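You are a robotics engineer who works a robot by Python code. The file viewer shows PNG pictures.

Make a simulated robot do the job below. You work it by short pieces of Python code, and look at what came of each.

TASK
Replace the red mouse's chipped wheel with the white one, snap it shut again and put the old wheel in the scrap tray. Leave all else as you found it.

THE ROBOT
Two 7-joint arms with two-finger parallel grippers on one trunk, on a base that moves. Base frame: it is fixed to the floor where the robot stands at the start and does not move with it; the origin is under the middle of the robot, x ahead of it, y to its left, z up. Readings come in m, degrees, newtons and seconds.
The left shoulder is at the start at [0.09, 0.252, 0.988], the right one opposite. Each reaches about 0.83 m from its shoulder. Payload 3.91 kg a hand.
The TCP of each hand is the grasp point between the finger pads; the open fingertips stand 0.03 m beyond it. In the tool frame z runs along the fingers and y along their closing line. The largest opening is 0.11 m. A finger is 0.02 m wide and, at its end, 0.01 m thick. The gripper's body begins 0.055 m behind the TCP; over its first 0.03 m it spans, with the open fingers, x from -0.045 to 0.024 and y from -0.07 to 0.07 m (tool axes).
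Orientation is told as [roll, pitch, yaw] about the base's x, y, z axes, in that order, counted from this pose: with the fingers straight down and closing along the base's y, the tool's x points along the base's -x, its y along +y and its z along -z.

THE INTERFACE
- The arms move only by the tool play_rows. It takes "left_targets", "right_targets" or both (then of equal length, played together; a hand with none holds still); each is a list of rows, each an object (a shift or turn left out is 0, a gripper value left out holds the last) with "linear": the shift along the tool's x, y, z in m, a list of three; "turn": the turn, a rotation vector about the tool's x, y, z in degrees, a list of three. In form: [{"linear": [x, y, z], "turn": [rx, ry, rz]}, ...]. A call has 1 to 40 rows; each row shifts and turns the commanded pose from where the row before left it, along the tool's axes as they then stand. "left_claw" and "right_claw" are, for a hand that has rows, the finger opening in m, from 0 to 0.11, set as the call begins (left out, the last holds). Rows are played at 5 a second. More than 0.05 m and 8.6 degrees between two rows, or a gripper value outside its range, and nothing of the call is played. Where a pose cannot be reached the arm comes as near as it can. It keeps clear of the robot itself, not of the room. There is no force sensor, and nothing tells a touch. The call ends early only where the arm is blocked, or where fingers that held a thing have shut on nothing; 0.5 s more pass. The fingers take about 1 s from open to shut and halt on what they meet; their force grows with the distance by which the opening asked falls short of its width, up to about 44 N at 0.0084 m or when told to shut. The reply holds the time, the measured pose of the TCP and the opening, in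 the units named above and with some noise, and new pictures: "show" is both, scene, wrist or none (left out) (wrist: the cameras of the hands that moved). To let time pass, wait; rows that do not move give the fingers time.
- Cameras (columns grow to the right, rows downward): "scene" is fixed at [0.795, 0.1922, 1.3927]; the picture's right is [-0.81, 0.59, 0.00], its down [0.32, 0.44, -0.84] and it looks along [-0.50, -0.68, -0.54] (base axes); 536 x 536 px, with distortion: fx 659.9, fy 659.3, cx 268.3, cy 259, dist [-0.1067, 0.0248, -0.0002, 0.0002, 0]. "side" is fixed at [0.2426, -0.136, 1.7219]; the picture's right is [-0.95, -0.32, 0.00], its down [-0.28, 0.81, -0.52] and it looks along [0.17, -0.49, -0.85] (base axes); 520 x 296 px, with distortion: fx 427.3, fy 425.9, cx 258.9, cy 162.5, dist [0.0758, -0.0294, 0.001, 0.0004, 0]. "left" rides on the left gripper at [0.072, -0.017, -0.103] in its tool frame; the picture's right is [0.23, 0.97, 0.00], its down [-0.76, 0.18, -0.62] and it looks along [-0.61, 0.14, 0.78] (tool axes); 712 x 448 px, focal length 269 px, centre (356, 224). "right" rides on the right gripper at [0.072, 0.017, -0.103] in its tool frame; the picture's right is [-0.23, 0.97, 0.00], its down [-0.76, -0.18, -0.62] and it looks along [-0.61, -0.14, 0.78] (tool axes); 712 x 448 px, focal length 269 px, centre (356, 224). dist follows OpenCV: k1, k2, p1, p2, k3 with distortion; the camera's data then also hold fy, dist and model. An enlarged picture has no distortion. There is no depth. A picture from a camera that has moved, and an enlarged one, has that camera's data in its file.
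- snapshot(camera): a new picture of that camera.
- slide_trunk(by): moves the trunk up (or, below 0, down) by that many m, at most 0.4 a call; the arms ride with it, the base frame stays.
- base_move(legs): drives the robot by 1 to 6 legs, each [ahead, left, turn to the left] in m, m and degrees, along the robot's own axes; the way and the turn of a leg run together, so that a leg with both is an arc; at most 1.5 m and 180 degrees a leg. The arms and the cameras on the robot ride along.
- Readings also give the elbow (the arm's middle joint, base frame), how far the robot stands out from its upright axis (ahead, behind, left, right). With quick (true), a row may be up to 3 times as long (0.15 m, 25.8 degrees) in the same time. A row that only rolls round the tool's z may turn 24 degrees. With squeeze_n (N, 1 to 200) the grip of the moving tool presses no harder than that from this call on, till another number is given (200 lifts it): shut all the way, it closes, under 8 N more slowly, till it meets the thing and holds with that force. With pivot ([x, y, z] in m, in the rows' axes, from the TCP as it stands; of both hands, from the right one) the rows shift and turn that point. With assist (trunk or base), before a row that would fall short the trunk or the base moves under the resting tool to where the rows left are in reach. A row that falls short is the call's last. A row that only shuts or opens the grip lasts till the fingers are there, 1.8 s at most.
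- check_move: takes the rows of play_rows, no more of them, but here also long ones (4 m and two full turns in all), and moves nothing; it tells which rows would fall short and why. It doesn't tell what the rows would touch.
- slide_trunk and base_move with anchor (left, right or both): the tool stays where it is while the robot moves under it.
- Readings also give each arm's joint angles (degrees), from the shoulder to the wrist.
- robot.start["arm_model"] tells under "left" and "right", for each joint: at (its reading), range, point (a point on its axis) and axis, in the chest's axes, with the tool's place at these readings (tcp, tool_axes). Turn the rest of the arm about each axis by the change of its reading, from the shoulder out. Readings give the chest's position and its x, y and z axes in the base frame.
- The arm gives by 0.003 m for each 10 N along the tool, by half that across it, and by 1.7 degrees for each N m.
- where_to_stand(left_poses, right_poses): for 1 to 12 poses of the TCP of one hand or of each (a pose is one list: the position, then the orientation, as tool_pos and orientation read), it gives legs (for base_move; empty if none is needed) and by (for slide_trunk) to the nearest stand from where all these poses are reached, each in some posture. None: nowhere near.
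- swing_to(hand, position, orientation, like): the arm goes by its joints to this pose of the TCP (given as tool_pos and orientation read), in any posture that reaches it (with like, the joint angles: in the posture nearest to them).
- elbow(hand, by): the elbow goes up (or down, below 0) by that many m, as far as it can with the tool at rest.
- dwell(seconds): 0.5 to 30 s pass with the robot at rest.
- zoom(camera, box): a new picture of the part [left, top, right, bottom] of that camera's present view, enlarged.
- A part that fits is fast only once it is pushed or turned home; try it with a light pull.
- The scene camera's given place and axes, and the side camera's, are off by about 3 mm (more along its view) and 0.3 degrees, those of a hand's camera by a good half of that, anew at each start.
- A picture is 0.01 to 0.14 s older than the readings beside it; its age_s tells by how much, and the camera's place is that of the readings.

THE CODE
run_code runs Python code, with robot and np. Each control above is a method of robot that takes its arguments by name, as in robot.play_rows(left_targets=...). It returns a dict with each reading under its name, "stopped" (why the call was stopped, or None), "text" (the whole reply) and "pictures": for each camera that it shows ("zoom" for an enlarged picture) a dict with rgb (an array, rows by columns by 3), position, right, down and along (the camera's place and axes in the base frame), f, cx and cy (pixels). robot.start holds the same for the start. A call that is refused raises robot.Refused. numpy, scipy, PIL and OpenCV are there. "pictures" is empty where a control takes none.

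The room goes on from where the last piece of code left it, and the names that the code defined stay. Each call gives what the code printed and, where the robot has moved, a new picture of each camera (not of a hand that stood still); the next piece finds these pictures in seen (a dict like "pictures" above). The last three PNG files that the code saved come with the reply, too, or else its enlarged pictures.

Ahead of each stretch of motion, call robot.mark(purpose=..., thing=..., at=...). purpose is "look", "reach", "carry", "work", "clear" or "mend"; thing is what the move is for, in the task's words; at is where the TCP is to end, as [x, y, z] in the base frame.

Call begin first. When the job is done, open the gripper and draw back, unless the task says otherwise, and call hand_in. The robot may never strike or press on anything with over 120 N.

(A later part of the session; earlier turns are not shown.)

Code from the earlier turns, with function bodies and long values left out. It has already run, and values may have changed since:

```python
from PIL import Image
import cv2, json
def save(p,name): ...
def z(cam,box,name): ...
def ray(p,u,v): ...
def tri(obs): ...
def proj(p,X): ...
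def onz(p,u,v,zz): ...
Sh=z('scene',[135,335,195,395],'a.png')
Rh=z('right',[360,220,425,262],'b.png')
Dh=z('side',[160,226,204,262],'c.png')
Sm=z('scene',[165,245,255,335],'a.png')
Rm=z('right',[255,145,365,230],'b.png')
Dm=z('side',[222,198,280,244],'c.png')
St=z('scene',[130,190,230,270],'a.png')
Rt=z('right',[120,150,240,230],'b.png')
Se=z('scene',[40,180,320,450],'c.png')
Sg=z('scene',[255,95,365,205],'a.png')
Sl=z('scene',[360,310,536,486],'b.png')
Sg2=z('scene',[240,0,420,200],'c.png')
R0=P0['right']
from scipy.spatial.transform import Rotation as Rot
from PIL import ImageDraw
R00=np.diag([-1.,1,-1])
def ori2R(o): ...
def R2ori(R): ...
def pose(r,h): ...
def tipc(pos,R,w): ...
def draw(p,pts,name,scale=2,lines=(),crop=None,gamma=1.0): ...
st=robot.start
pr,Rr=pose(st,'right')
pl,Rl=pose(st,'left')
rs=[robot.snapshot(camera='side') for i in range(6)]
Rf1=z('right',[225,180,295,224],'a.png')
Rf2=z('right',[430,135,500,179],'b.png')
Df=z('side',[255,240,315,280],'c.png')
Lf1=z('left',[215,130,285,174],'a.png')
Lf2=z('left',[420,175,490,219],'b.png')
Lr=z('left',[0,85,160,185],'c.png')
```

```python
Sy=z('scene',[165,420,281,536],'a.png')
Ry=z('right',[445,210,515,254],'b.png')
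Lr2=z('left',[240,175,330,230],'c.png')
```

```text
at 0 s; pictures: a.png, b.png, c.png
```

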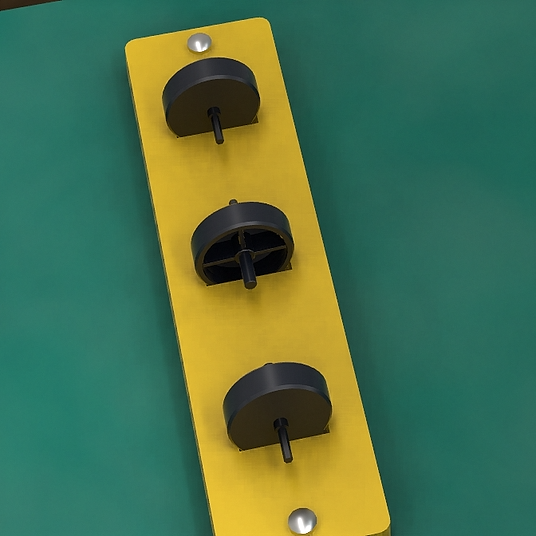

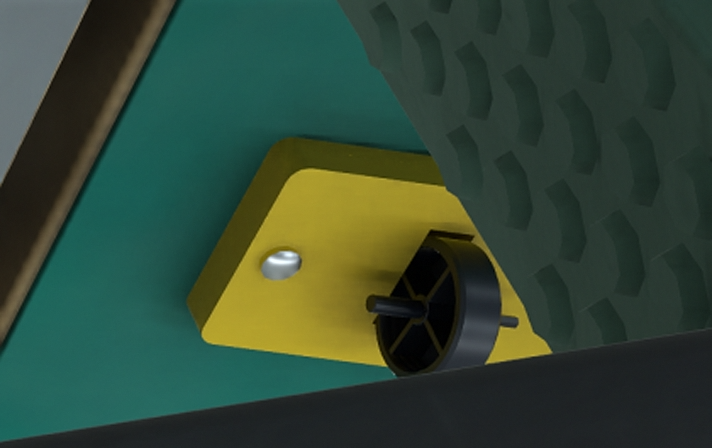

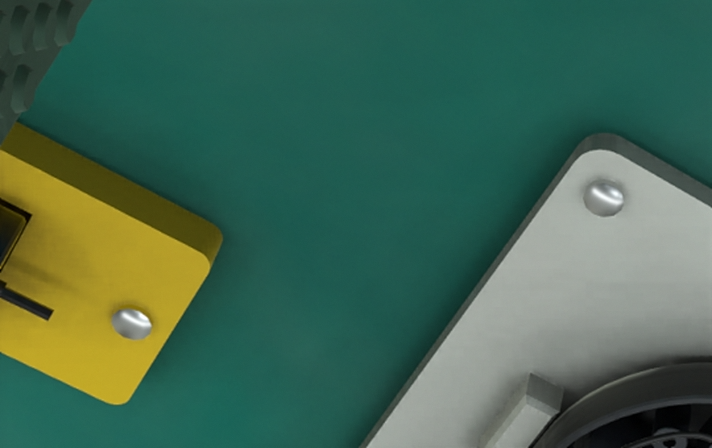

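```python
from scipy.optimize import least_squares
Rw=z('right',[590,205,712,295],'c.png')
STOP={('right',0):(pr,Rr),('left',0):(pl,Rl)}
def tag(p,cam,stop=None): p['cam']=cam;p['stop']=stop;return p
for p in (Sh,Sm,St,Se,Sg,Sl,Sg2,Sy): tag(p,'scene')
for p in (Dh,Dm,Df): tag(p,'side')
for p in (Rh,Rm,Rt,R0,Rf1,Rf2,Ry,Rw): tag(p,'right',0)
for p in (Lf1,Lf2,Lr,Lr2): tag(p,'left',0)
OBS={
'rivN':[(Sh,281,337),(Rh,485,252),(Dh,189.5,201),(Lr,59,174)],
'rivF':[(Rh,201,216),(Dh,314.5,81)],
'thin':[(Sh,265,265),(Rh,433,275),(Dh,211,165.5)],
'thick':[(Rh,276,256),(Dh,277,101)],
'line':[(Sm,304,189),(Rm,350,241),(Dm,282,145)],
'sRL':[(Sm,187,235),(Rm,365,327),(Dm,209,108)],
'sRR':[(Sm,182,213),(Rm,328,323),(Dm,228,90)],
'sFL':[(Sm,97,267),(Rm,362,381),(Dm,164,77)],
'sFR':[(Sm,92,244),(Rm,327,376),(Dm,181,59)],
'y1':[(Sy,199.5,44),(Ry,281,264),(Lr,598.5,311)],
'y2':[(Sy,302.5,521),(Lr2,131.5,324)],
'w1':[(Rw,172.5,73.5),(Lr2,604,198)],
}
# fingertip observations: (pic,u,v,hand,stop,width,sx,sy)
FOBS=[(Rf1,431,343,'right',0,.11,-1,-1),(Rf1,282,63,'right',0,.11,1,-1),(Rf2,277,73,'right',0,.11,1,1),(Rf2,277,420,'right',0,.11,-1,1),
(Lf1,381,89,'left',0,.11,1,-1),(Lf1,383,440,'left',0,.11,-1,-1),(Lf2,380,79,'left',0,.11,1,1),(Lf2,231,360,'left',0,.11,-1,1),
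(Sg,110,310,'right',0,.11,-1,-1),(Sg,163,293.5,'right',0,.11,1,-1),(Sg,366,453,'right',0,.11,-1,1),
(Sl,71,222,'left',0,.11,-1,-1),(Sl,113.5,198,'left',0,.11,1,-1),(Sl,355.5,450,'left',0,.11,-1,1)]
CAMS=['scene','side','left','right']
CAL={c:np.zeros(6) for c in CAMS}; SN={}; FING=np.array([0.03,0.01,0.0]); PTS={}
def camRP(p,CAL,SN):
    R=np.stack([p['right'],p['down'],p['along']],1).astype(float)
    U,_,Vt=np.linalg.svd(R);R=U@Vt
    o=np.array(p['position'],float)
    c=CAL[p['cam']]
    o=o+R@c[:3];R=R@Rot.from_rotvec(c[3:]).as_matrix()
    k=(p['cam'],p['stop'])
    if k in SN:
        n=SN[k];Q=Rot.from_rotvec(n[3:]).as_matrix();t=STOP[k][0]
        o=t+n[:3]+Q@(o-t);R=Q@R
    return R,o
def C(p):
    R,o=camRP(p,CAL,SN);q=dict(p);q.update(position=o,right=R[:,0],down=R[:,1],along=R[:,2]);return q
SIGP,SIGR=0.0003,np.radians(0.06)
EXTRA=[]
def BA(verbose=True):
    global CAL,SN,FING,PTS
    names=list(OBS);stops=list(STOP)
    x0=np.concatenate([np.concatenate([CAL[c] for c in CAMS])]+[SN.get(s,np.zeros(6)) for s in stops]+[FING]+[PTS.get(n,tri([(C(p),u,v) for p,u,v in OBS[n]])[0]) for n in names])
    def un(x):
        cal={c:x[6*i:6*i+6] for i,c in enumerate(CAMS)};k=24
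        sn={s:x[k+6*i:k+6*i+6] for i,s in enumerate(stops)};k+=6*len(stops)
        f=x[k:k+3];k+=3
        return cal,sn,f,{n:x[k+3*i:k+3*i+3] for i,n in enumerate(names)}
    def res(x,lab=None):
        cal,sn,f,pts=un(x);r=[];cache={}
        def pj(p,X):
            if id(p) not in cache: cache[id(p)]=camRP(p,cal,sn)
            R,o=cache[id(p)];d=R.T@(X-o);return np.array([p['cx']+p['f']*d[0]/d[2],p['cy']+p['f']*d[1]/d[2]])
        for n in names:
            for ob in OBS[n]:
                p,u,v=ob[:3];s=ob[3] if len(ob)>3 else 1.0
                e=pj(p,pts[n])-[u,v];r.append(e/s)
                if lab is not None: lab.append((n,p['cam'],p['stop'],e.round(1)))
        for p,u,v,h,s,w,sx,sy in FOBS:
            t,R=STOP[(h,s)];n=sn[(h,s)];R=Rot.from_rotvec(n[3:]).as_matrix()@R
            e=pj(p,t+n[:3]+R@np.array([sx*f[1],sy*(w/2+f[2]),f[0]]))-[u,v];r.append(e/(2.5 if p['cam']==h else 1.2))
            if lab is not None: lab.append(('f',h,s,p['cam'],sx,sy,e.round(1)))
        for c in CAMS:
            k=1 if c in('scene','side') else 0.55
            r.append(cal[c]/(k*np.array([.002,.002,.004,.0035,.0035,.0035])))
        for s in stops: r.append(sn[s]/np.array([SIGP]*3+[SIGR]*3))
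        r.append((f-[0.03,0.01,0])/[0.003,0.001,0.0005])
        for g in EXTRA: r.append(np.atleast_1d(g(pts)))
        return np.concatenate(r)
    s=least_squares(res,x0,x_scale=1e-3,loss='soft_l1',f_scale=2)
    CAL,SN,FING,PTS=un(s.x)
    cov=np.linalg.inv(s.jac.T@s.jac);sd=un(np.sqrt(np.diag(cov)))
    lab=[];res(s.x,lab)
    if verbose:
        print('cost',s.cost)
        for l in lab:
            if np.abs(l[-1]).max()>2.5: print(l)
        for c in CAMS: print(c,(CAL[c][:3]*1000).round(1),np.degrees(CAL[c][3:]).round(2))
        print('fing',FING.round(4),sd[2].round(4))
        for n in names: print(n,PTS[n].round(4),(sd[3][n]*1000).round(1))
BA()
```

```text
cost 13.023505359093964
scene [ 1.7  3.  -0. ] [-0.25  0.12 -0.17]
side [0.1 0.8 0.5] [-0.07  0.02 -0.01]
left [0.2 1.7 0.7] [-0.05 -0.05  0.05]
right [ 0.4 -0.1  0.8] [ 0.04 -0.01  0.01]
fing [0.0279 0.0098 0.0008] [0.0011 0.0001 0.0002]
rivN [ 0.527  -0.3856  0.8093] [0.5 0.6 1.3]
rivF [ 0.5093 -0.4282  0.809 ] [0.7 0.6 1.4]
thin [ 0.5242 -0.3945  0.8153] [0.5 0.6 1.3]
thick [ 0.515  -0.4177  0.8149] [0.7 0.6 1.4]
line [ 0.3772 -0.5001  0.8347] [0.4 0.6 1.3]
sRL [ 0.4072 -0.5074  0.8289] [0.5 0.7 1.3]
sRR [ 0.4034 -0.5163  0.8291] [0.5 0.7 1.3]
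sFL [ 0.4282 -0.5162  0.823 ] [0.5 0.7 1.3]
sFR [ 0.4244 -0.5251  0.8231] [0.5 0.7 1.3]
y1 [ 0.5357 -0.2739  0.8089] [0.5 0.5 1.3]
y2 [ 0.5907 -0.1424  0.8092] [0.6 0.4 1.3]
w1 [ 0.5514 -0.0703  0.8053] [0.8 0.4 1.6]
at 0 s; pictures: c.png
```

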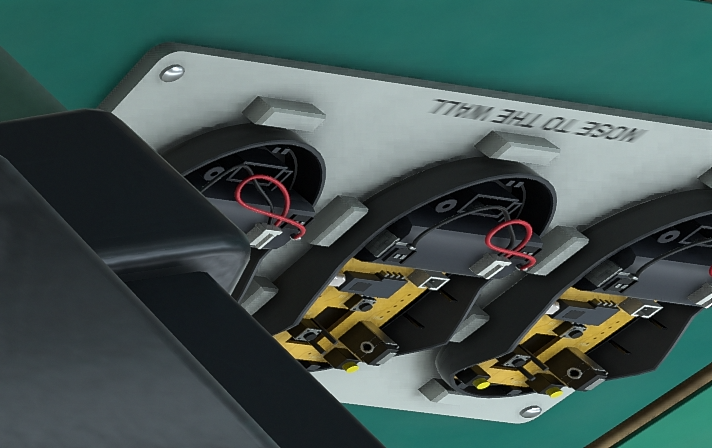

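```python
Sm1=tag(z('scene',[168,272,212,316],'a.png'),'scene')
Sm2=tag(z('scene',[204,266,248,310],'b.png'),'scene')
Rm2=tag(z('right',[275,150,345,194],'c.png'),'right',0)
draw(Sm1,[],'a.png',2,gamma=0.55);draw(Sm2,[],'b.png',2,gamma=0.55);draw(Rm,[],'c.png',2,gamma=0.55)
fr=(PTS['sFL']+PTS['sFR'])/2
d=fr-PTS['line'];print(np.degrees(np.arctan2(d[1],d[0])))
d=PTS['rivN']-PTS['rivF'];print(np.degrees(np.arctan2(d[1],d[0]))-90)
d=PTS['y2']-PTS['y1'];print(np.degrees(np.arctan2(d[1],d[0]))-90)
# holder near face: top edge & bottom edge in scene view
n=d/np.linalg.norm(d)
def onplane(p,u,v,X0,n):
    o,dd=ray(p,u,v);return o+dd*((X0-o)@n)/(dd@n)
print('N corner',tri([(C(Sh),387,257),(C(Rh),423,155),(C(Dh),275,204)]))
top=onz(C(Sh),290,371,0.8085);print(top,onplane(C(Sh),294,412,top,n))
```

```text
-22.685230009449818
-22.570095523995022
-22.687717132698822
N corner (array([ 0.5054, -0.3926,  0.8082]), array([0.1, 0. , 0.1]))
[ 0.5290389  -0.37944622  0.8085    ] [ 0.52910462 -0.37944998  0.80050495]
at 0 s; pictures: a.png, b.png, c.png
```

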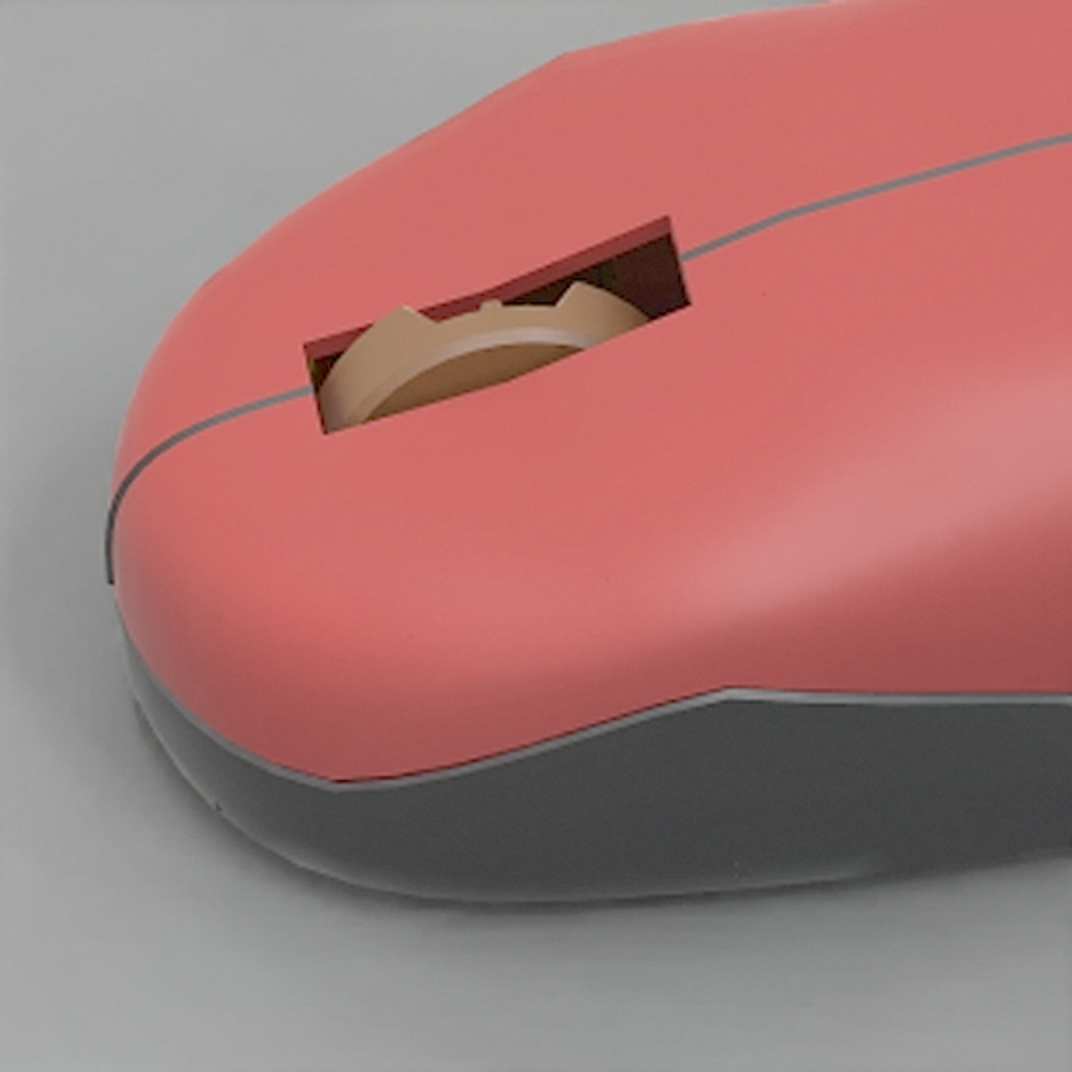

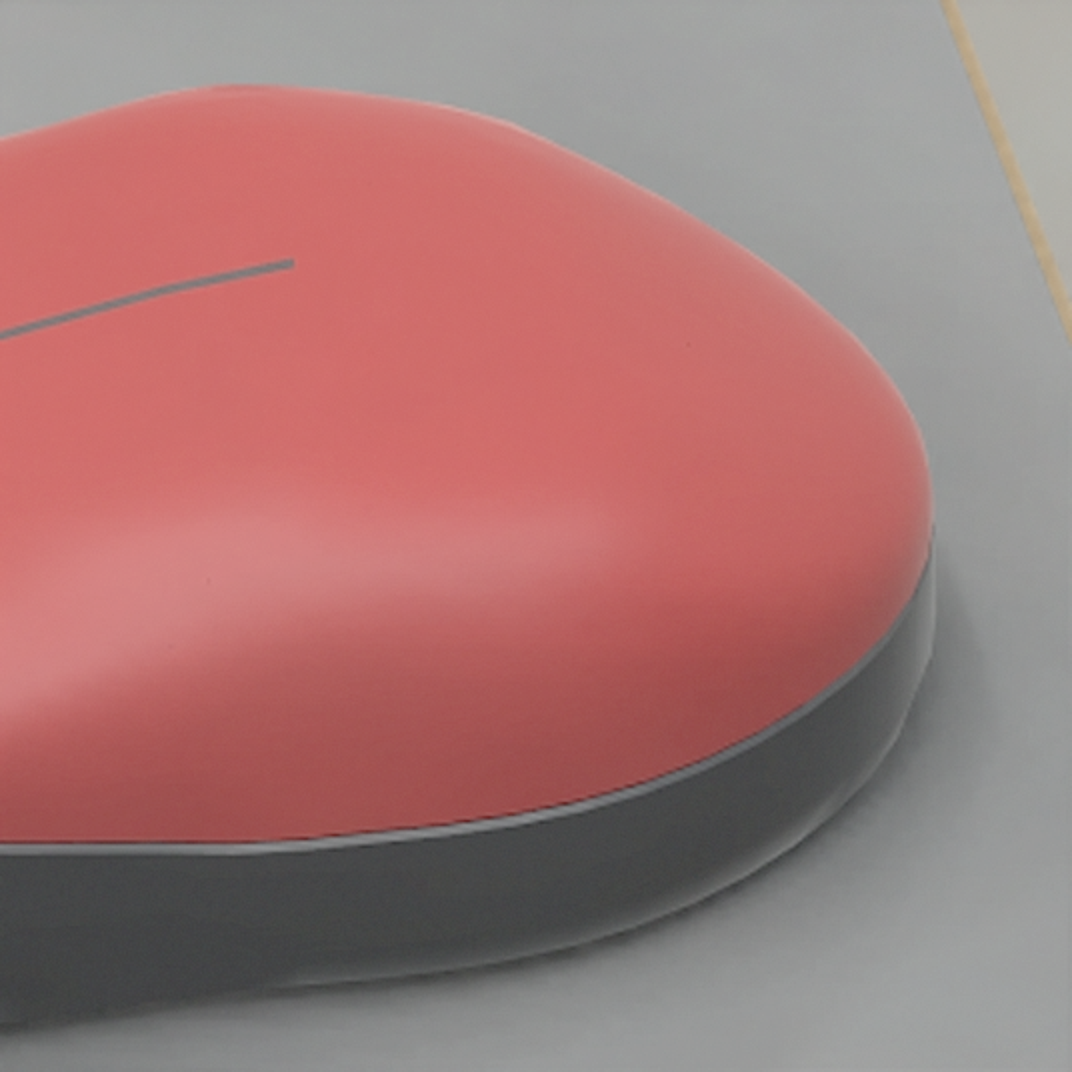

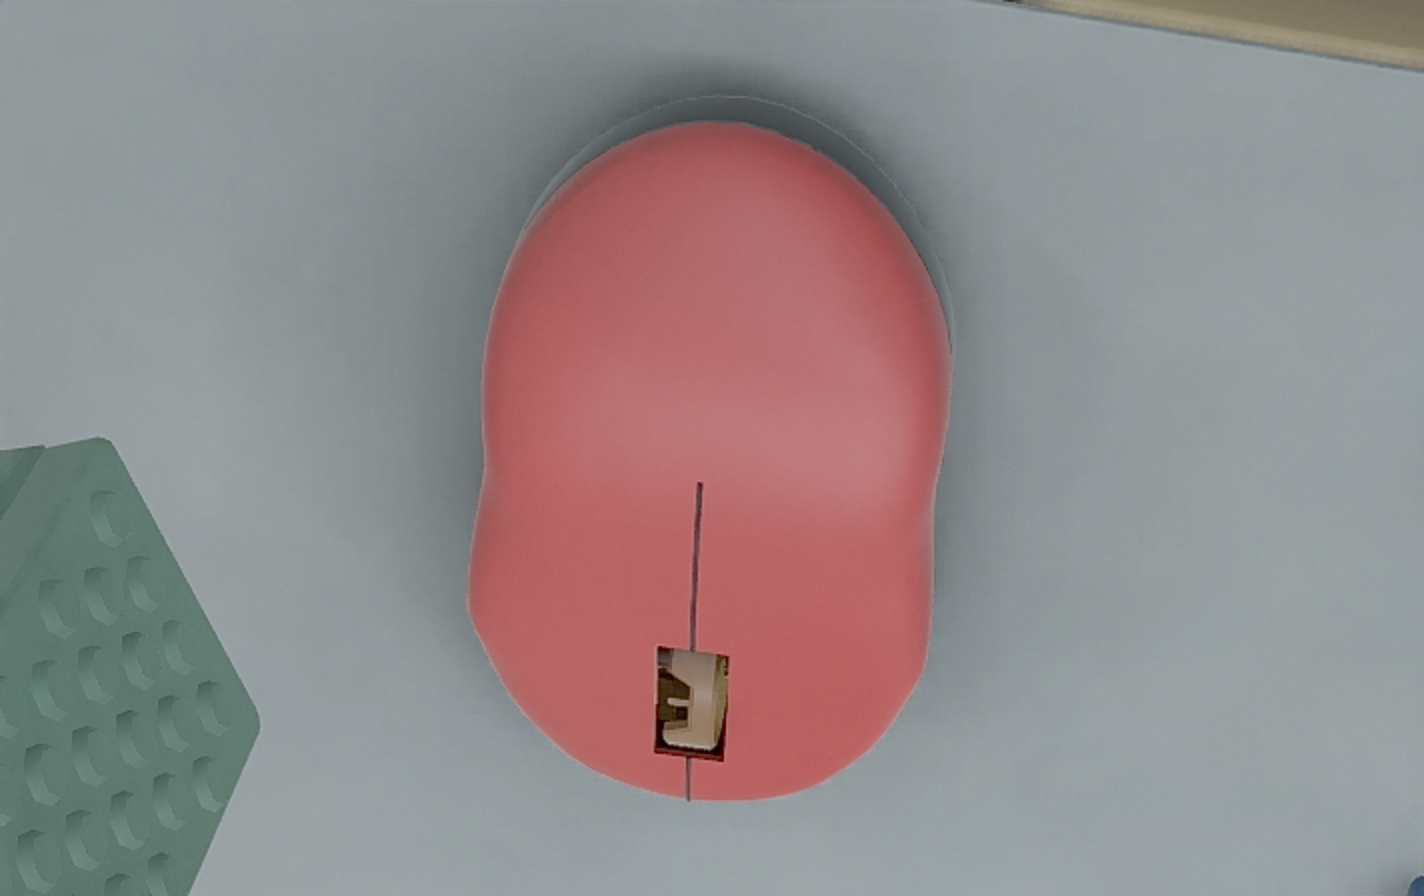

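```python
YAW=-22.68
RW=Rot.from_euler('z',YAW,degrees=True).as_matrix()
OW=np.array([0.3772,-0.5001,0.800])
def W(u,v,h): return OW+RW@(np.array([u,v,h],float)/1000)
def toW(X): return ((np.array(X)-OW)@RW*1000).round(1)
for n in PTS: print(n,toW(PTS[n]))
def redmask(p):
    a=np.asarray(p['rgb']).astype(float);return ((a[...,0]>1.45*a[...,1])&(a[...,0]>1.35*a[...,2])&(a[...,0]>40)&(a[...,2]>0.75*a[...,1])).astype(np.uint8)
mR=redmask(Rm);cs,_=cv2.findContours(mR,cv2.RETR_EXTERNAL,cv2.CHAIN_APPROX_NONE);cR=max(cs,key=len)
mS=redmask(Sm)
cSm,cRm=C(Sm),C(Rm)
for u in range(60,460,15):
    v=np.nonzero(mS[:,u])[0].max()+1
    o,dd=ray(cSm,u+.5,v)
    for zz in np.arange(0.83,0.80,-0.0001):
        X=o+dd*(zz-o[2])/dd[2]
        if cv2.pointPolygonTest(cR,tuple(float(t) for t in proj(cRm,X)-.5),True)>-0.5: break
    print(u,v,toW(X))
print('top outline at z=12')
pts=np.array([toW(onz(cRm,u+.5,v+.5,0.812)) for u,v in cR[:,0]])
for uu in range(-45,65,5):
    s=pts[np.abs(pts[:,0]-uu)<0.4]
    if len(s): print(uu,s[:,1].min(),s[:,1].max())
print(pts[:,0].min(),pts[:,0].max())
for n,(u,v) in dict(corner_fr=(45,97),edge_mid=(250,130),edge2=(450,162),left_edge=(463,190),board_r=(141,241),board_m=(380,260)).items():
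    print(n,toW(onz(C(R0),u,v,0.80)))
print('wall',toW(onz(C(R0),250,120,0)),toW(onz(C(R0),245,0,0)),'legs',toW(onz(C(R0),262,55,0)),toW(onz(C(R0),390,80,0)))
print('robot',toW([0,0,0]),'R',toW(pr),'L',toW(pl),'elb',toW(st['right_elbow']))
print('tray',toW(tri([(C(St),350,322),(C(Rt),548,178)])[0]),toW(tri([(C(St),58,190),(C(Rt),180,380)])[0]))
print('scene cam',toW(Sm['position']),'side',toW(Dm['position']))
Db=tag(z('side',[70,10,290,240],'a.png'),'side')
bl=onz(C(Db),239,283,0.80);print('board bl',toW(bl),'tl',toW(onplane(C(Db),132,155,bl,RW[:,1])))
```

```text
rivN [ 94.1 163.4   9.3]
rivF [ 94.2 117.3   9. ]
thin [ 94.9 154.2  15.3]
thick [ 95.3 129.2  14.9]
line [ 0.1 -0.  34.7]
sRL [30.5  4.9 28.9]
sRR [30.4 -4.9 29.1]
sFL [53.3  4.8 23. ]
sFR [53.2 -4.9 23.1]
y1 [ 59.  269.8   8.9]
y2 [ 59.1 412.4   9.2]
w1 [ -5.  463.7   5.3]
60 331 [64.4 15.9 13.1]
75 343 [61.4 20.4 12.2]
90 350 [58.1 23.6 11.8]
105 352 [54.7 25.7 12.1]
120 351 [51.1 27.3 13. ]
135 346 [47.5 28.3 14.6]
150 343 [43.9 29.3 15.6]
165 339 [40.3 30.4 17. ]
180 334 [36.6 31.1 18.4]
195 330 [32.9 31.4 19.2]
210 330 [29.2 31.3 18.5]
225 331 [25.6 31.1 17.4]
240 331 [21.8 30.6 16.4]
255 331 [18.1 30.1 15.4]
270 331 [14.3 29.6 14.4]
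285 331 [10.6 29.4 13.6]
300 330 [ 6.9 29.6 13.4]
315 329 [ 3.2 29.8 13.2]
330 328 [-0.6 29.8 12.9]
345 326 [-4.4 29.6 12.7]
360 323 [-8.2 29.5 12.9]
375 320 [-12.1  28.7  12.6]
390 316 [-16.   27.8  12.5]
405 310 [-20.1  26.2  12.5]
420 303 [-24.5  23.4  11.9]
435 292 [-29.   19.9  12.1]
450 278 [-34.4  12.2  10.1]
top outline at z=12
-35 -13.0 12.9
-30 -19.3 19.2
-25 -23.2 23.3
-20 -26.1 26.2
-15 -28.1 28.0
-10 -29.8 29.2
-5 -30.7 29.7
0 -31.4 29.7
5 -31.7 29.7
10 -31.6 29.5
15 -31.3 29.5
20 -31.5 30.0
25 -32.2 30.6
30 -32.7 31.1
35 -33.2 31.4
40 -33.2 31.3
45 -31.8 29.8
50 -29.7 28.0
55 -27.1 25.6
60 -23.3 21.9
-38.6 69.8
corner_fr [ -56.1 -320.7    0. ]
edge_mid [-56.3 -83.2   0. ]
edge2 [-56.7 186.6   0. ]
left_edge [-17.1 222.8   0. ]
board_r [ 171.3 -282.8    0. ]
board_m [149.  133.8   0. ]
wall [ 228.9 -343.5 -800. ] [-162.3 -330.7 -800. ] legs [ -14.8 -283.2 -800. ] [ -12.8  194.1 -800. ]
robot [-540.9  316.  -800. ] R [-124.3   41.6  241.7] L [-126.9  437.6  184.7] elb [-346.4 -160.9  369.2]
tray [  13.  -127.6   25.2] [  94.1 -234.8   23.9]
scene cam [118.6 799.9 592.7] side [-264.6  284.   921.9]
board bl [148.3 143.7   0. ] tl [338.9 143.7 215. ]
at 0 s; pictures: a.png
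```

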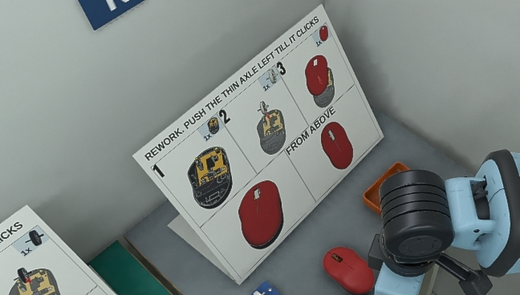

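```python
AM=robot.start['arm_model']
def fk(h,q):
    m=AM[h];R=np.eye(3);t=np.zeros(3);pts=[]
    for i in range(7):
        a=np.array(m['axis'][i]);a=a/np.linalg.norm(a);p=np.array(m['point'][i])
        pts.append(R@p+t)
        Q=Rot.from_rotvec(a*np.radians(q[i]-m['at'][i])).as_matrix()
        t=t+R@(p-Q@p);R=R@Q
    return R@np.array(m['tcp'])+t,R@np.array(m['tool_axes']).T,pts
def RT(pitch=0,yaw=0,roll=0):  # tool orientation in work axes; pitch<0 points the fingers forward
    return RW@Rot.from_euler('xyz',[roll,pitch,yaw],degrees=True).as_matrix()@R00
print(RW.T@RT(-57))
def follow(h,q,cp,cR,targets):
    q=np.array(q,float);rg=np.array(AM[h]['range']);out=[]
    for P,R in targets:
        p0,R0_,_=fk(h,q);P=cR.T@(P-cp);R=cR.T@R;rv=Rot.from_matrix(R@R0_.T).as_rotvec()
        for s in np.linspace(0,1,16)[1:]:
            Pt=p0+s*(P-p0);Rt_=Rot.from_rotvec(rv*s).as_matrix()@R0_;q0=np.clip(q,rg[:,0]+.1,rg[:,1]-.1)
            def f(x):
                p,Rx,_=fk(h,x);return np.r_[(p-Pt)*1000,Rot.from_matrix(Rx@Rt_.T).as_rotvec()*200,(x-q0)*0.03]
            q=least_squares(f,q0,bounds=(rg[:,0],rg[:,1])).x
        p,_,pts=fk(h,q);print(h,q.round(0),'err',round(np.linalg.norm(p-P)*1000,1),'elbow',toW(cp+cR@pts[3]))
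    return q
FL=28.0
def Apose(theta,ucorner,hlow,v=0):
    th=np.radians(theta);zd=np.array([np.cos(th),-np.sin(th)]);up=np.array([np.sin(th),np.cos(th)])
    tip=np.array([ucorner-10*up[0],hlow+10*up[1]]);t=tip-FL*zd
    return W(t[0],v,t[1]),RT(-(90-theta))
for (cu,cv,hd) in [(-511,310,-10),(-520,290,-3)]:
    c=W(cu,cv,-800);Rz=Rot.from_euler('z',YAW+hd,degrees=True).as_matrix()
    cp=c+Rz@(np.array(st['chest position'])-[0.0019,-0.0016,0]);cR_=Rz@np.array(st['chest axes']).T
    print('stand',c.round(3),YAW+hd)
    follow('left',st['left_joint angles'],cp,cR_,[Apose(33,-45,25),Apose(33,-9,1)])
    follow('right',st['right_joint angles'],cp,cR_,[(W(6,0,120),RT()),(W(6,0,43),RT()),(W(6,110,30),RT()),(W(55,-170,50),RT()),(W(95,141,48),RT())])
# shell section
for u in (290,320,350,380):
    v=np.nonzero(mS[100:,u])[0].min()+100
    o,dd=ray(cSm,u+.5,v);X=onplane(cSm,u+.5,v,OW,RW[:,1]);print(toW(X),(RW.T@dd).round(3))
Rwall=tag(z('right',[150,0,330,113],'a.png'),'right',0)
```

```text
[[-5.44639035e-01 -6.30814620e-18  8.38670568e-01]
 [-2.48106639e-17  1.00000000e+00 -1.65649086e-17]
 [-8.38670568e-01  0.00000000e+00 -5.44639035e-01]]
stand [ 0.025 -0.017  0.   ] -32.68
left [ 118.  -23.  -90.   82.   27. -105.  102.] err 25.5 elbow [-120.8  337.9  147.1]
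left [ 114.  -23.  -90.   75.   22. -101.   98.] err 19.9 elbow [-124.5  338.5  126.3]
right [-16. 147.  54.  91. 122. -79.  35.] err 0.0 elbow [-258.4 -152.7  354.8]
right [-22. 147.  51.  95. 116. -70.  38.] err 0.0 elbow [-242.7 -157.4  326. ]
right [-50. 147.  90. 100.  93. -87.  57.] err 16.9 elbow [-205.  -157.4  208.9]
right [-48. 136.  89.  66.  93. -94.  12.] err 0.0 elbow [-250.6 -204.8  215.2]
right [-49. 147.  90.  93.  92. -76.  51.] err 61.7 elbow [-205.3 -157.3  212.9]
stand [ 0.009 -0.032  0.   ] -25.68
left [117. -23. -90.  85.  25. -99.  99.] err 36.7 elbow [-136.9  365.3  142. ]
left [113. -23. -90.  79.  20. -95.  96.] err 32.2 elbow [-141.2  365.5  120. ]
right [ -3. 147.  36.  97. 131. -70.  33.] err 0.0 elbow [-253.6 -142.2  397.4]
right [-10. 147.  33. 101. 125. -60.  37.] err 0.0 elbow [-229.6 -144.3  370.5]
right [-35. 147.  71. 100. 104. -79.  60.] err 0.0 elbow [-171.3 -137.4  271.6]
right [-34. 126.  68.  75. 102. -87.  16.] err 0.0 elbow [-248.  -227.8  250.1]
right [-48. 147.  90.  89.  93. -83.  53.] err 36.3 elbow [-159.8 -136.6  215.4]
[ 2.8 -0.  48.4] [-0.117 -0.823 -0.556]
[-4.6 -0.  46.3] [-0.125 -0.821 -0.557]
[-12.1   0.   43.7] [-0.132 -0.819 -0.558]
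[-19.6  -0.   38.6] [-0.139 -0.816 -0.561]
at 0 s; pictures: a.png
```

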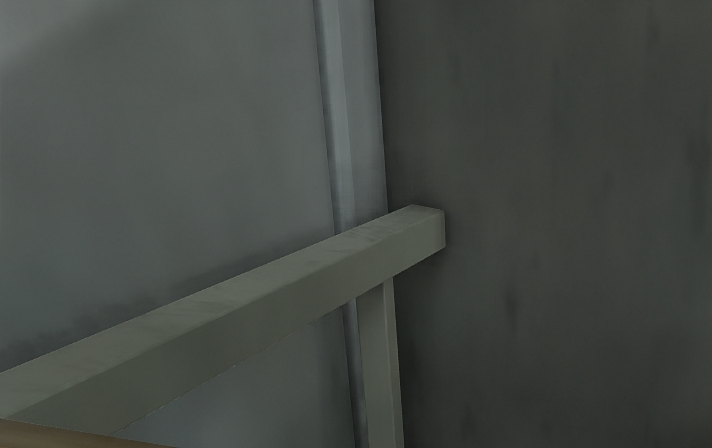

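```python
print('skirting',toW(onz(C(Rwall),374,5,0)),toW(onz(C(Rwall),387,200,0)))
def iks(h,P,R,cp,cR,q0):
    rg=np.array(AM[h]['range']);P=cR.T@(P-cp);R=cR.T@R;mid=rg.mean(1);hw=(rg[:,1]-rg[:,0])/2
    def f(x):
        p,Rx,_=fk(h,x);return np.r_[(p-P)*1000,Rot.from_matrix(Rx@R.T).as_rotvec()*300,((x-mid)/hw)**4*1.0]
    q=least_squares(f,np.array(q0,float),bounds=(rg[:,0],rg[:,1]),max_nfev=60).x
    p,_,pts=fk(h,q)
    return q,np.linalg.norm(p-P)*1000,toW(cp+cR@pts[3]),toW(cp+cR@pts[1]),toW(cp+cR@pts[5])
def worst(S,E,Wr):
    a=(Wr-S)/np.linalg.norm(Wr-S);c=S+a*((E-S)@a);r=np.linalg.norm(E-c);return c[1]-r*np.sqrt(1-a[1]**2)
for (cu,cv,hd) in [(-500,310,-20),(-480,290,-20),(-500,270,-15),(-470,330,-28)]:
    c=W(cu,cv,-800);Rz=Rot.from_euler('z',YAW+hd,degrees=True).as_matrix()
    cp=c+Rz@(np.array(st['chest position'])-[0.0019,-0.0016,0]);cR_=Rz@np.array(st['chest axes']).T
    print('stand',(cu,cv,hd),c.round(3),YAW+hd)
    q,e,E,S,Wr=iks('left',*Apose(33,-9,1),cp,cR_,[114,-15,-80,75,22,-101,98]);print('  L',q.round(),round(e,1),E)
    for T in [(6,0,43),(55,-170,50),(95,141,48)]:
        q,e,E,S,Wr=iks('right',W(*T),RT(),cp,cR_,[130,30,-90,80,92,-85,40]);print('  R',q.round(),round(e,1),E,'worst v',round(worst(S,E,Wr)))
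def P6(P,R): return list(map(float,np.r_[P,R2ori(R)]))
print(robot.where_to_stand(left_poses=[P6(*Apose(33,-9,1))],right_poses=[P6(W(*T),RT()) for T in [(6,0,43),(55,-170,50),(95,141,48)]])['text'])
```

```text
skirting [-158.6 -332.3 -800. ] [ -20.2 -332.7 -800. ]
stand (-500, 310, -20) [ 0.035 -0.021  0.   ] -42.68
  L [ 128.  -20. -103.   77.   44. -104.  115.] 0.0 [-92.9 283.2 192.7]
  R [135.  25. -96.  85.  98. -89.  39.] 0.0 [-251.3 -170.5  234.1] worst v -172
  R [134.  26. -96.  53.  97. -92.   6.] 0.0 [-253.2 -174.3  226.1] worst v -175
  R [133.  -6. -94.  49.  98. -91.  34.] 0.0 [-175.4   -7.3  227.1] worst v -8
stand (-480, 290, -20) [ 0.046 -0.047  0.   ] -42.68
  L [ 133.  -19. -106.   85.   50. -105.  122.] 0.0 [-69.9 267.7 214. ]
  R [136.  26. -95.  91.  98. -89.  44.] 0.0 [-234.3 -193.7  235.6] worst v -195
  R [135.  30. -96.  64.  97. -91.  13.] 0.0 [-250.5 -212.2  229. ] worst v -213
  R [134.  -4. -94.  57.  99. -90.  41.] 0.0 [-157.5  -36.4  231.2] worst v -37
stand (-500, 270, -15) [ 0.02  -0.058  0.   ] -37.68
  L [ 129.  -19. -103.   83.   44. -104.  116.] 0.0 [-90.4 281.  197.9]
  R [135.  29. -95.  92.  98. -89.  47.] 0.0 [-224.4 -205.4  234.3] worst v -207
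  R [135.  35. -96.  68.  97. -92.  17.] 0.0 [-247.2 -231.5  228.1] worst v -232
  R [134.  -1. -94.  56.  99. -90.  42.] 0.0 [-152.3  -43.6  230.9] worst v -44
stand (-470, 330, -28) [ 0.071 -0.014  0.   ] -50.68
  L [ 135.  -17. -109.   82.   55. -105.  126.] 0.0 [-59.2 258.5 225. ]
  R [135.  18. -95.  82.  99. -89.  35.] 0.0 [-262.6 -152.1  235.8] worst v -154
  R [133.  16. -95.  44.  97. -92.   0.] 0.0 [-251.9 -141.6  224.6] worst v -142
  R [133. -13. -93.  46.  98. -92.  31.] 0.0 [-183.5    8.5  225.8] worst v 8
legs: [[0.0, -0.3, 0.0]]
by: 0.1
at 0 s; pictures: scene, side
```

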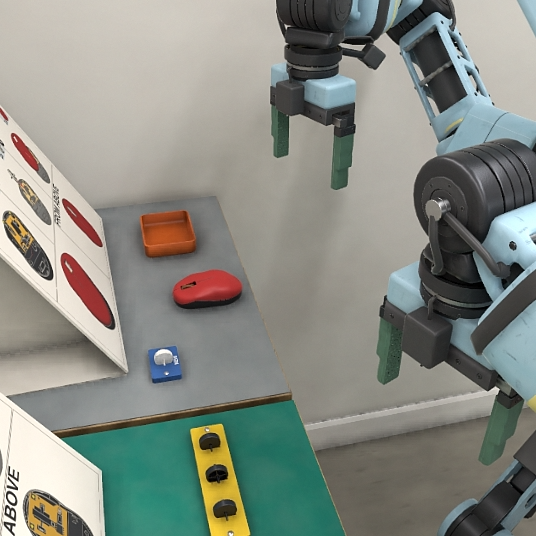

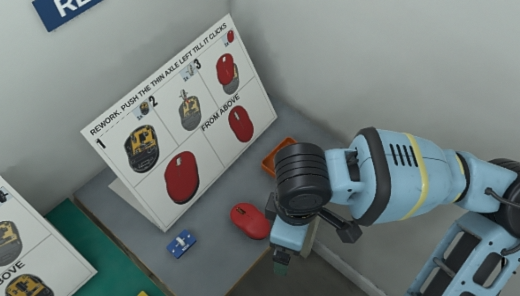

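```python
cp0=np.array(st['chest position']);cR0=np.array(st['chest axes']).T
Pup=W(6,0,125)
q,e,E,S,Wr=iks('right',Pup,RT(),cp0,cR0,[130,70,-80,100,100,-100,70]);print(q.round(),e,E)
qs=np.array(st['right_joint angles'])
for s in np.linspace(0,1,9):
    p,R,pts=fk('right',qs+s*(q-qs));print(toW(cp0+cR0@p),R2ori(cR0@R).round(),toW(cp0+cR0@pts[3]))
qlike=q
def rows_to(P0,R0,P1,R1,n=None,step=0.03,ang=6.5,ease=False):
    rv=Rot.from_matrix(R0.T@R1).as_rotvec()
    if n is None: n=max(1,int(np.ceil(max(np.linalg.norm(P1-P0)/step,np.degrees(np.linalg.norm(rv))/ang))))
    ss=np.linspace(0,1,n+1)
    if ease: ss=0.5*ss+0.5*(1-np.cos(np.pi*ss))/2
    return [(P0+s*(P1-P0),R0@Rot.from_rotvec(rv*s).as_matrix()) for s in ss[1:]]
def mk(P0,R0,path):
    out=[]
    for P,R in path:
        out.append(dict(linear=[float(x) for x in R0.T@(P-P0)],turn=[float(x) for x in Rot.from_matrix(R0.T@R).as_rotvec(degrees=True)]));P0,R0=P,R
    return out
print(robot.check_move(right_targets=mk(pr,Rr,rows_to(pr,Rr,Pup,RT())))['text'])
for (cu,cv,hd) in [(-480,280,-23),(-470,290,-25)]:
    c=W(cu,cv,-800);Rz=Rot.from_euler('z',YAW+hd,degrees=True).as_matrix()
    cp=c+Rz@(np.array(st['chest position'])-[0.0019,-0.0016,0]);cR_=Rz@np.array(st['chest axes']).T
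    print('stand',(cu,cv,hd),c.round(3),YAW+hd)
    q,e,E,S,Wr=iks('left',*Apose(33,-9,1),cp,cR_,[114,-15,-80,75,22,-101,98]);print('  L',q.round(),round(e,1),E)
    q,e,E,S,Wr=iks('left',*Apose(33,-60,30),cp,cR_,[114,-15,-80,75,22,-101,98]);print('  L',q.round(),round(e,1),E)
    for T in [(6,0,43),(6,110,30),(55,-165,50),(95,141,48)]:
        q,e,E,S,Wr=iks('right',W(*T),RT(),cp,cR_,[130,30,-90,80,92,-85,40]);print('  R',q.round(),round(e,1),E,'worst v',round(worst(S,E,Wr)))
```

```text
[ 57. 108. -11. 113. 110. -92.  41.] 0.06699437312532043 [-244.6 -178.5  291.8]
[-124.4   41.8  242.9] [ 0. -0. -0.] [-348.8 -161.8  371.9]
[-105.6   37.3  233.7] [ 0. -0. -3.] [-333.3 -165.   365.1]
[-87.1  32.7 222.8] [ 0. -1. -5.] [-318.4 -168.   357.3]
[-69.3  27.9 210.4] [ 1. -1. -8.] [-304.1 -170.5  348.5]
[-52.2  22.8 196.4] [  1.  -1. -11.] [-290.5 -172.7  338.8]
[-36.   17.5 180.8] [  1.  -1. -14.] [-277.7 -174.6  328.2]
[-20.7  12.  163.7] [  1.  -1. -17.] [-265.7 -176.2  316.8]
[ -6.7   6.1 145.1] [  0.  -0. -20.] [-254.7 -177.5  304.7]
[  6.   0. 125.] [ -0.  -0. -23.] [-244.6 -178.5  291.8]
every row is in reach
stand (-480, 280, -23) [ 0.042 -0.057  0.   ] -45.68
  L [ 137.  -15. -109.   91.   55. -104.  128.] 0.0 [-57.8 253.5 235.5]
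  L [ 143.  -20. -107.   94.   64. -107.  133.] 0.0 [-84.7 236.3 269.5]
  R [135.  20. -95.  87.  99. -88.  43.] 0.0 [-237.4 -189.8  237. ] worst v -191
  R [134.   7. -95.  85.  98. -87.  55.] 0.0 [-195.9 -123.1  231.9] worst v -125
  R [134.  24. -96.  61.  98. -91.  13.] 0.0 [-250.6 -207.   229.9] worst v -208
  R [134. -12. -93.  49.  98. -91.  37.] 0.0 [-167.3  -21.3  227. ] worst v -22
stand (-470, 290, -25) [ 0.055 -0.051  0.   ] -47.68
  L [ 138.  -15. -110.   90.   57. -105.  130.] 0.0 [-50.8 247.8 239.5]
  L [ 144.  -20. -107.   93.   66. -107.  134.] 0.0 [-79.  231.2 271.8]
  R [135.  19. -95.  87.  99. -88.  42.] 0.0 [-241.2 -184.7  237.3] worst v -186
  R [134.   6. -95.  86.  98. -87.  54.] 0.0 [-199.  -120.4  232.3] worst v -122
  R [134.  22. -96.  59.  98. -91.  12.] 0.0 [-251.6 -198.2  229.9] worst v -199
  R [134. -12. -93.  50.  98. -91.  37.] 0.0 [-167.9  -20.4  227.8] worst v -21
at 0 s; pictures: scene, side
```

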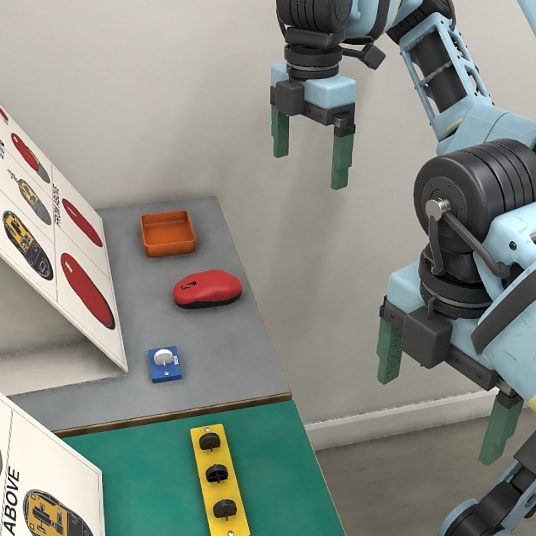

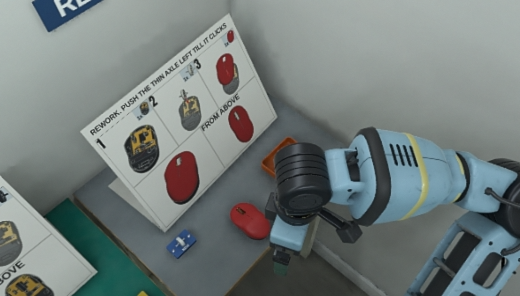

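```python
def ik2(h,P,R,cp,cR,q0,j,val):
    rg=np.array(AM[h]['range']);P=cR.T@(P-cp);R=cR.T@R
    def f(x):
        p,Rx,_=fk(h,x);return np.r_[(p-P)*1000,Rot.from_matrix(Rx@R.T).as_rotvec()*300,(x[j]-val)*0.1]
    q=least_squares(f,np.array(q0,float),bounds=(rg[:,0],rg[:,1]),max_nfev=100).x
    p,_,pts=fk(h,q)
    return q,np.linalg.norm(p-P)*1000,toW(cp+cR@pts[3])
for T in [(6,0,125),(6,0,90)]:
  for val in (90,100,110,120,130,140,150,160):
    q,e,E=ik2('right',W(*T),RT(),cp0,cR0,[val,70,-80,100,100,-100,70],0,val);print(T,q.round(),round(e,1),E)
```

```text
(6, 0, 125) [  90.   93.  -32.  113.  100. -109.   45.] 0.0 [-218. -184.  209.]
(6, 0, 125) [ 100.   92.  -42.  113.  100. -110.   45.] 0.0 [-216.6 -183.6  205.5]
(6, 0, 125) [ 110.   92.  -51.  113.  100. -110.   45.] 0.0 [-215.7 -183.3  203.1]
(6, 0, 125) [ 120.   92.  -61.  113.   99. -111.   46.] 0.0 [-215.  -183.   201.4]
(6, 0, 125) [ 130.   91.  -71.  113.   99. -111.   46.] 0.0 [-214.4 -182.8  199.9]
(6, 0, 125) [ 140.   91.  -80.  113.   99. -111.   46.] 0.0 [-213.9 -182.6  198.6]
(6, 0, 125) [ 150.   91.  -90.  113.   99. -112.   46.] 0.0 [-213.5 -182.4  197.4]
(6, 0, 125) [ 160.   91. -100.  113.   99. -112.   46.] 0.0 [-213.  -182.2  196.2]
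(6, 0, 90) [  90.   96.  -40.  115.   99. -101.   44.] 0.0 [-229.5 -188.7  215.2]
(6, 0, 90) [ 100.   95.  -49.  115.   98. -103.   45.] 0.0 [-227.7 -188.5  208.5]
(6, 0, 90) [ 110.   94.  -58.  115.   98. -104.   45.] 0.0 [-226.4 -188.2  203.5]
(6, 0, 90) [ 120.   94.  -67.  115.   97. -104.   45.] 0.0 [-225.3 -187.9  199.5]
(6, 0, 90) [ 130.   94.  -77.  115.   97. -105.   45.] 0.0 [-224.3 -187.5  196.1]
(6, 0, 90) [ 140.   93.  -86.  115.   97. -106.   45.] 0.0 [-223.4 -187.2  192.9]
(6, 0, 90) [ 150.   93.  -96.  115.   96. -106.   45.] 0.0 [-222.5 -186.8  189.7]
(6, 0, 90) [ 160.   94. -106.  115.   96. -107.   45.] 0.0 [-221.6 -186.4  186.5]
at 0 s; pictures: none, as the robot has not moved
```

```python
Pup=W(10,0,115)
qlike,e,E=ik2('right',Pup,RT(),cp0,cR0,[135,90,-75,113,100,-110,46],0,135)
ok=True
for s in np.linspace(0,1,9):
    p,R,pts=fk('right',qs+s*(qlike-qs));t=toW(cp0+cR0@p);E=toW(cp0+cR0@pts[3]);print(t,R2ori(cR0@R).round(),E)
    ok&=(t[2]>100 and E[1]>-220 and t[0]<80)
if ok:
    robot.mark(purpose='reach',thing="red mouse's shell",at=[float(x) for x in Pup])
    r=robot.swing_to(hand='right',position=[float(x) for x in Pup],orientation=[float(x) for x in R2ori(RT())],like=[float(x) for x in qlike])
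    print(r['text']);print(r['right_tool_pos'],r['right_orientation'],toW(r['right_tool_pos']))
```

```text
[-124.4   41.8  242.9] [ 0. -0. -0.] [-348.8 -161.8  371.9]
[-111.7   14.5  229.1] [ 3. -2. -6.] [-348.1 -181.2  338. ]
[-98.2  -6.  210.5] [  5.  -2. -10.] [-341.2 -195.4  304.6]
[-83.2 -19.1 189.4] [  7.  -2. -14.] [-328.5 -204.2  273.4]
[-66.6 -24.9 168. ] [  8.  -1. -17.] [-310.8 -208.   246.1]
[-48.5 -24.2 148.4] [  8.  -0. -19.] [-289.2 -207.1  224. ]
[-29.4 -18.6 132.2] [  7.   0. -20.] [-264.9 -202.1  208.3]
[ -9.7  -9.9 120.7] [  4.   1. -22.] [-239.5 -193.8  199.6]
[ 10.  -0. 115.] [  0.   0. -23.] [-214.5 -182.9  198.2]
t: 2.9
left_tool_pos: [0.4288, -0.0474, 0.9849]
left_orientation: [0.1, 0.0, 0.0]
left_gripper_width: 0.1102
left_joint angles: [133.5, 0.8, -64.5, 91.5, 98.5, -115.2, 94.1]
left_elbow: [0.4156, 0.2308, 1.0411]
right_tool_pos: [0.3869, -0.5042, 0.9142]
right_orientation: [0.1, -0.2, -22.6]
right_gripper_width: 0.11
right_joint angles: [122.7, 91.7, -65.2, 112.5, 98.4, -109.3, 44.9]
right_elbow: [0.1075, -0.5846, 0.9979]
trunk travel left (down, up): [-0.247, 0.267]
robot x, y, heading: [0.0019, -0.0016, -0.1]
stands out: [0.495, 0.322, 0.318, 0.648]
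chest position: [0.0744, 0.0003, 0.9999]
chest axes: [[0.8047, 0.0, -0.5936], [0.0, 1.0, 0.0], [0.5936, 0.0, 0.8047]]
[0.3869, -0.5042, 0.9142] [0.1, -0.2, -22.6] [ 10.5  -0.  114.2]
at 3 s; pictures: scene, right, side
```

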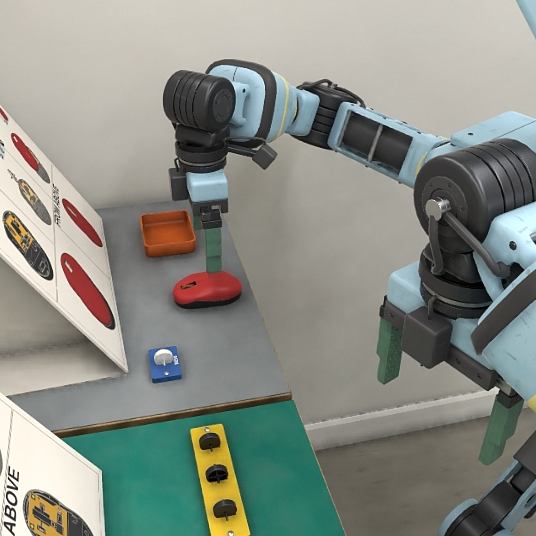

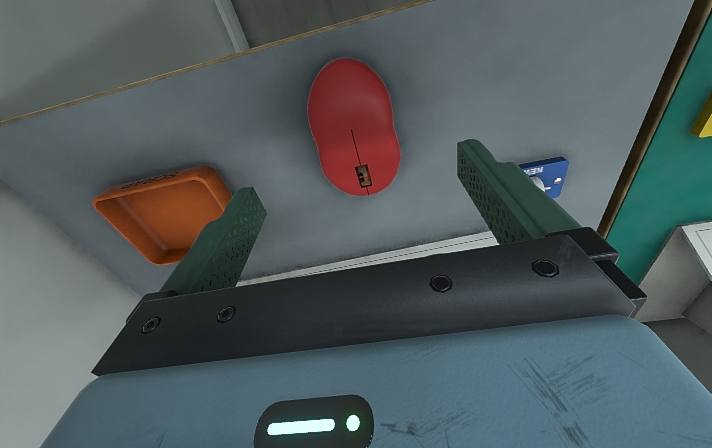

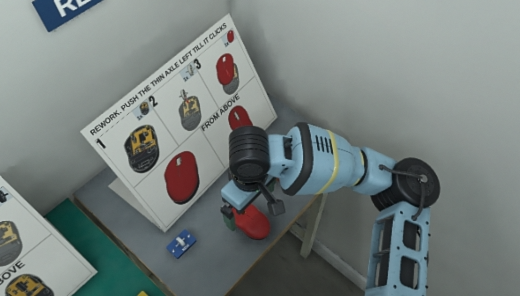

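```python
last=r
for i in range(4):
    p=robot.snapshot(camera='right')['pictures']['right'];print(p['position'],p['right'],p['along'])
STOP[('right',1)]=pose(r,'right')
R1a=tag(z('right',[305,120,425,200],'a.png'),'right',1)
R1b=tag(z('right',[510,150,580,200],'b.png'),'right',1)
S1=tag(z('scene',[175,205,250,280],'c.png'),'scene')
draw(C(R1a),[PTS[n] for n in ('line','sRL','sRR','sFL','sFR')],'a.png',2,gamma=0.7)
print([proj(C(R1a),PTS[n]).round(1) for n in ('line','sRL','sRR','sFL','sFR')])
print([proj(C(R1b),PTS[n]).round(1) for n in ('rivN','thin')])
def tipc(pos,R,w): return [pos+R@np.array([sx*FING[1],sy*(w/2+FING[2]),FING[0]]) for sy in(-1,1) for sx in (-1,1)]
draw(C(S1),tipc(*pose(r,'right'),.11),'c.png',2,gamma=0.7)
print([proj(C(S1),X).round(1) for X in tipc(*pose(r,'right'),.11)])
```

```text
[ 0.3256 -0.4602  1.0179] [5.838e-01 8.119e-01 1.000e-04] [ 0.5082 -0.3654 -0.7799]
[ 0.3256 -0.4602  1.0179] [5.838e-01 8.119e-01 1.000e-04] [ 0.5082 -0.3654 -0.7799]
[ 0.3256 -0.4602  1.0179] [5.838e-01 8.119e-01 1.000e-04] [ 0.5082 -0.3654 -0.7799]
[ 0.3256 -0.4602  1.0179] [5.838e-01 8.119e-01 1.000e-04] [ 0.5082 -0.3654 -0.7799]
[array([283. ,  58.5]), array([371. , 252.5]), array([301.1, 267. ]), array([399.9, 371.5]), array([336. , 384.6])]
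[array([470.8, 288.2]), array([402.5, 345.8])]
[array([142.2, 178.9]), array([234. , 168.3]), array([227.7, 465.2]), array([328.4, 452.3])]
at 3 s; pictures: b.png, a.png, c.png
```

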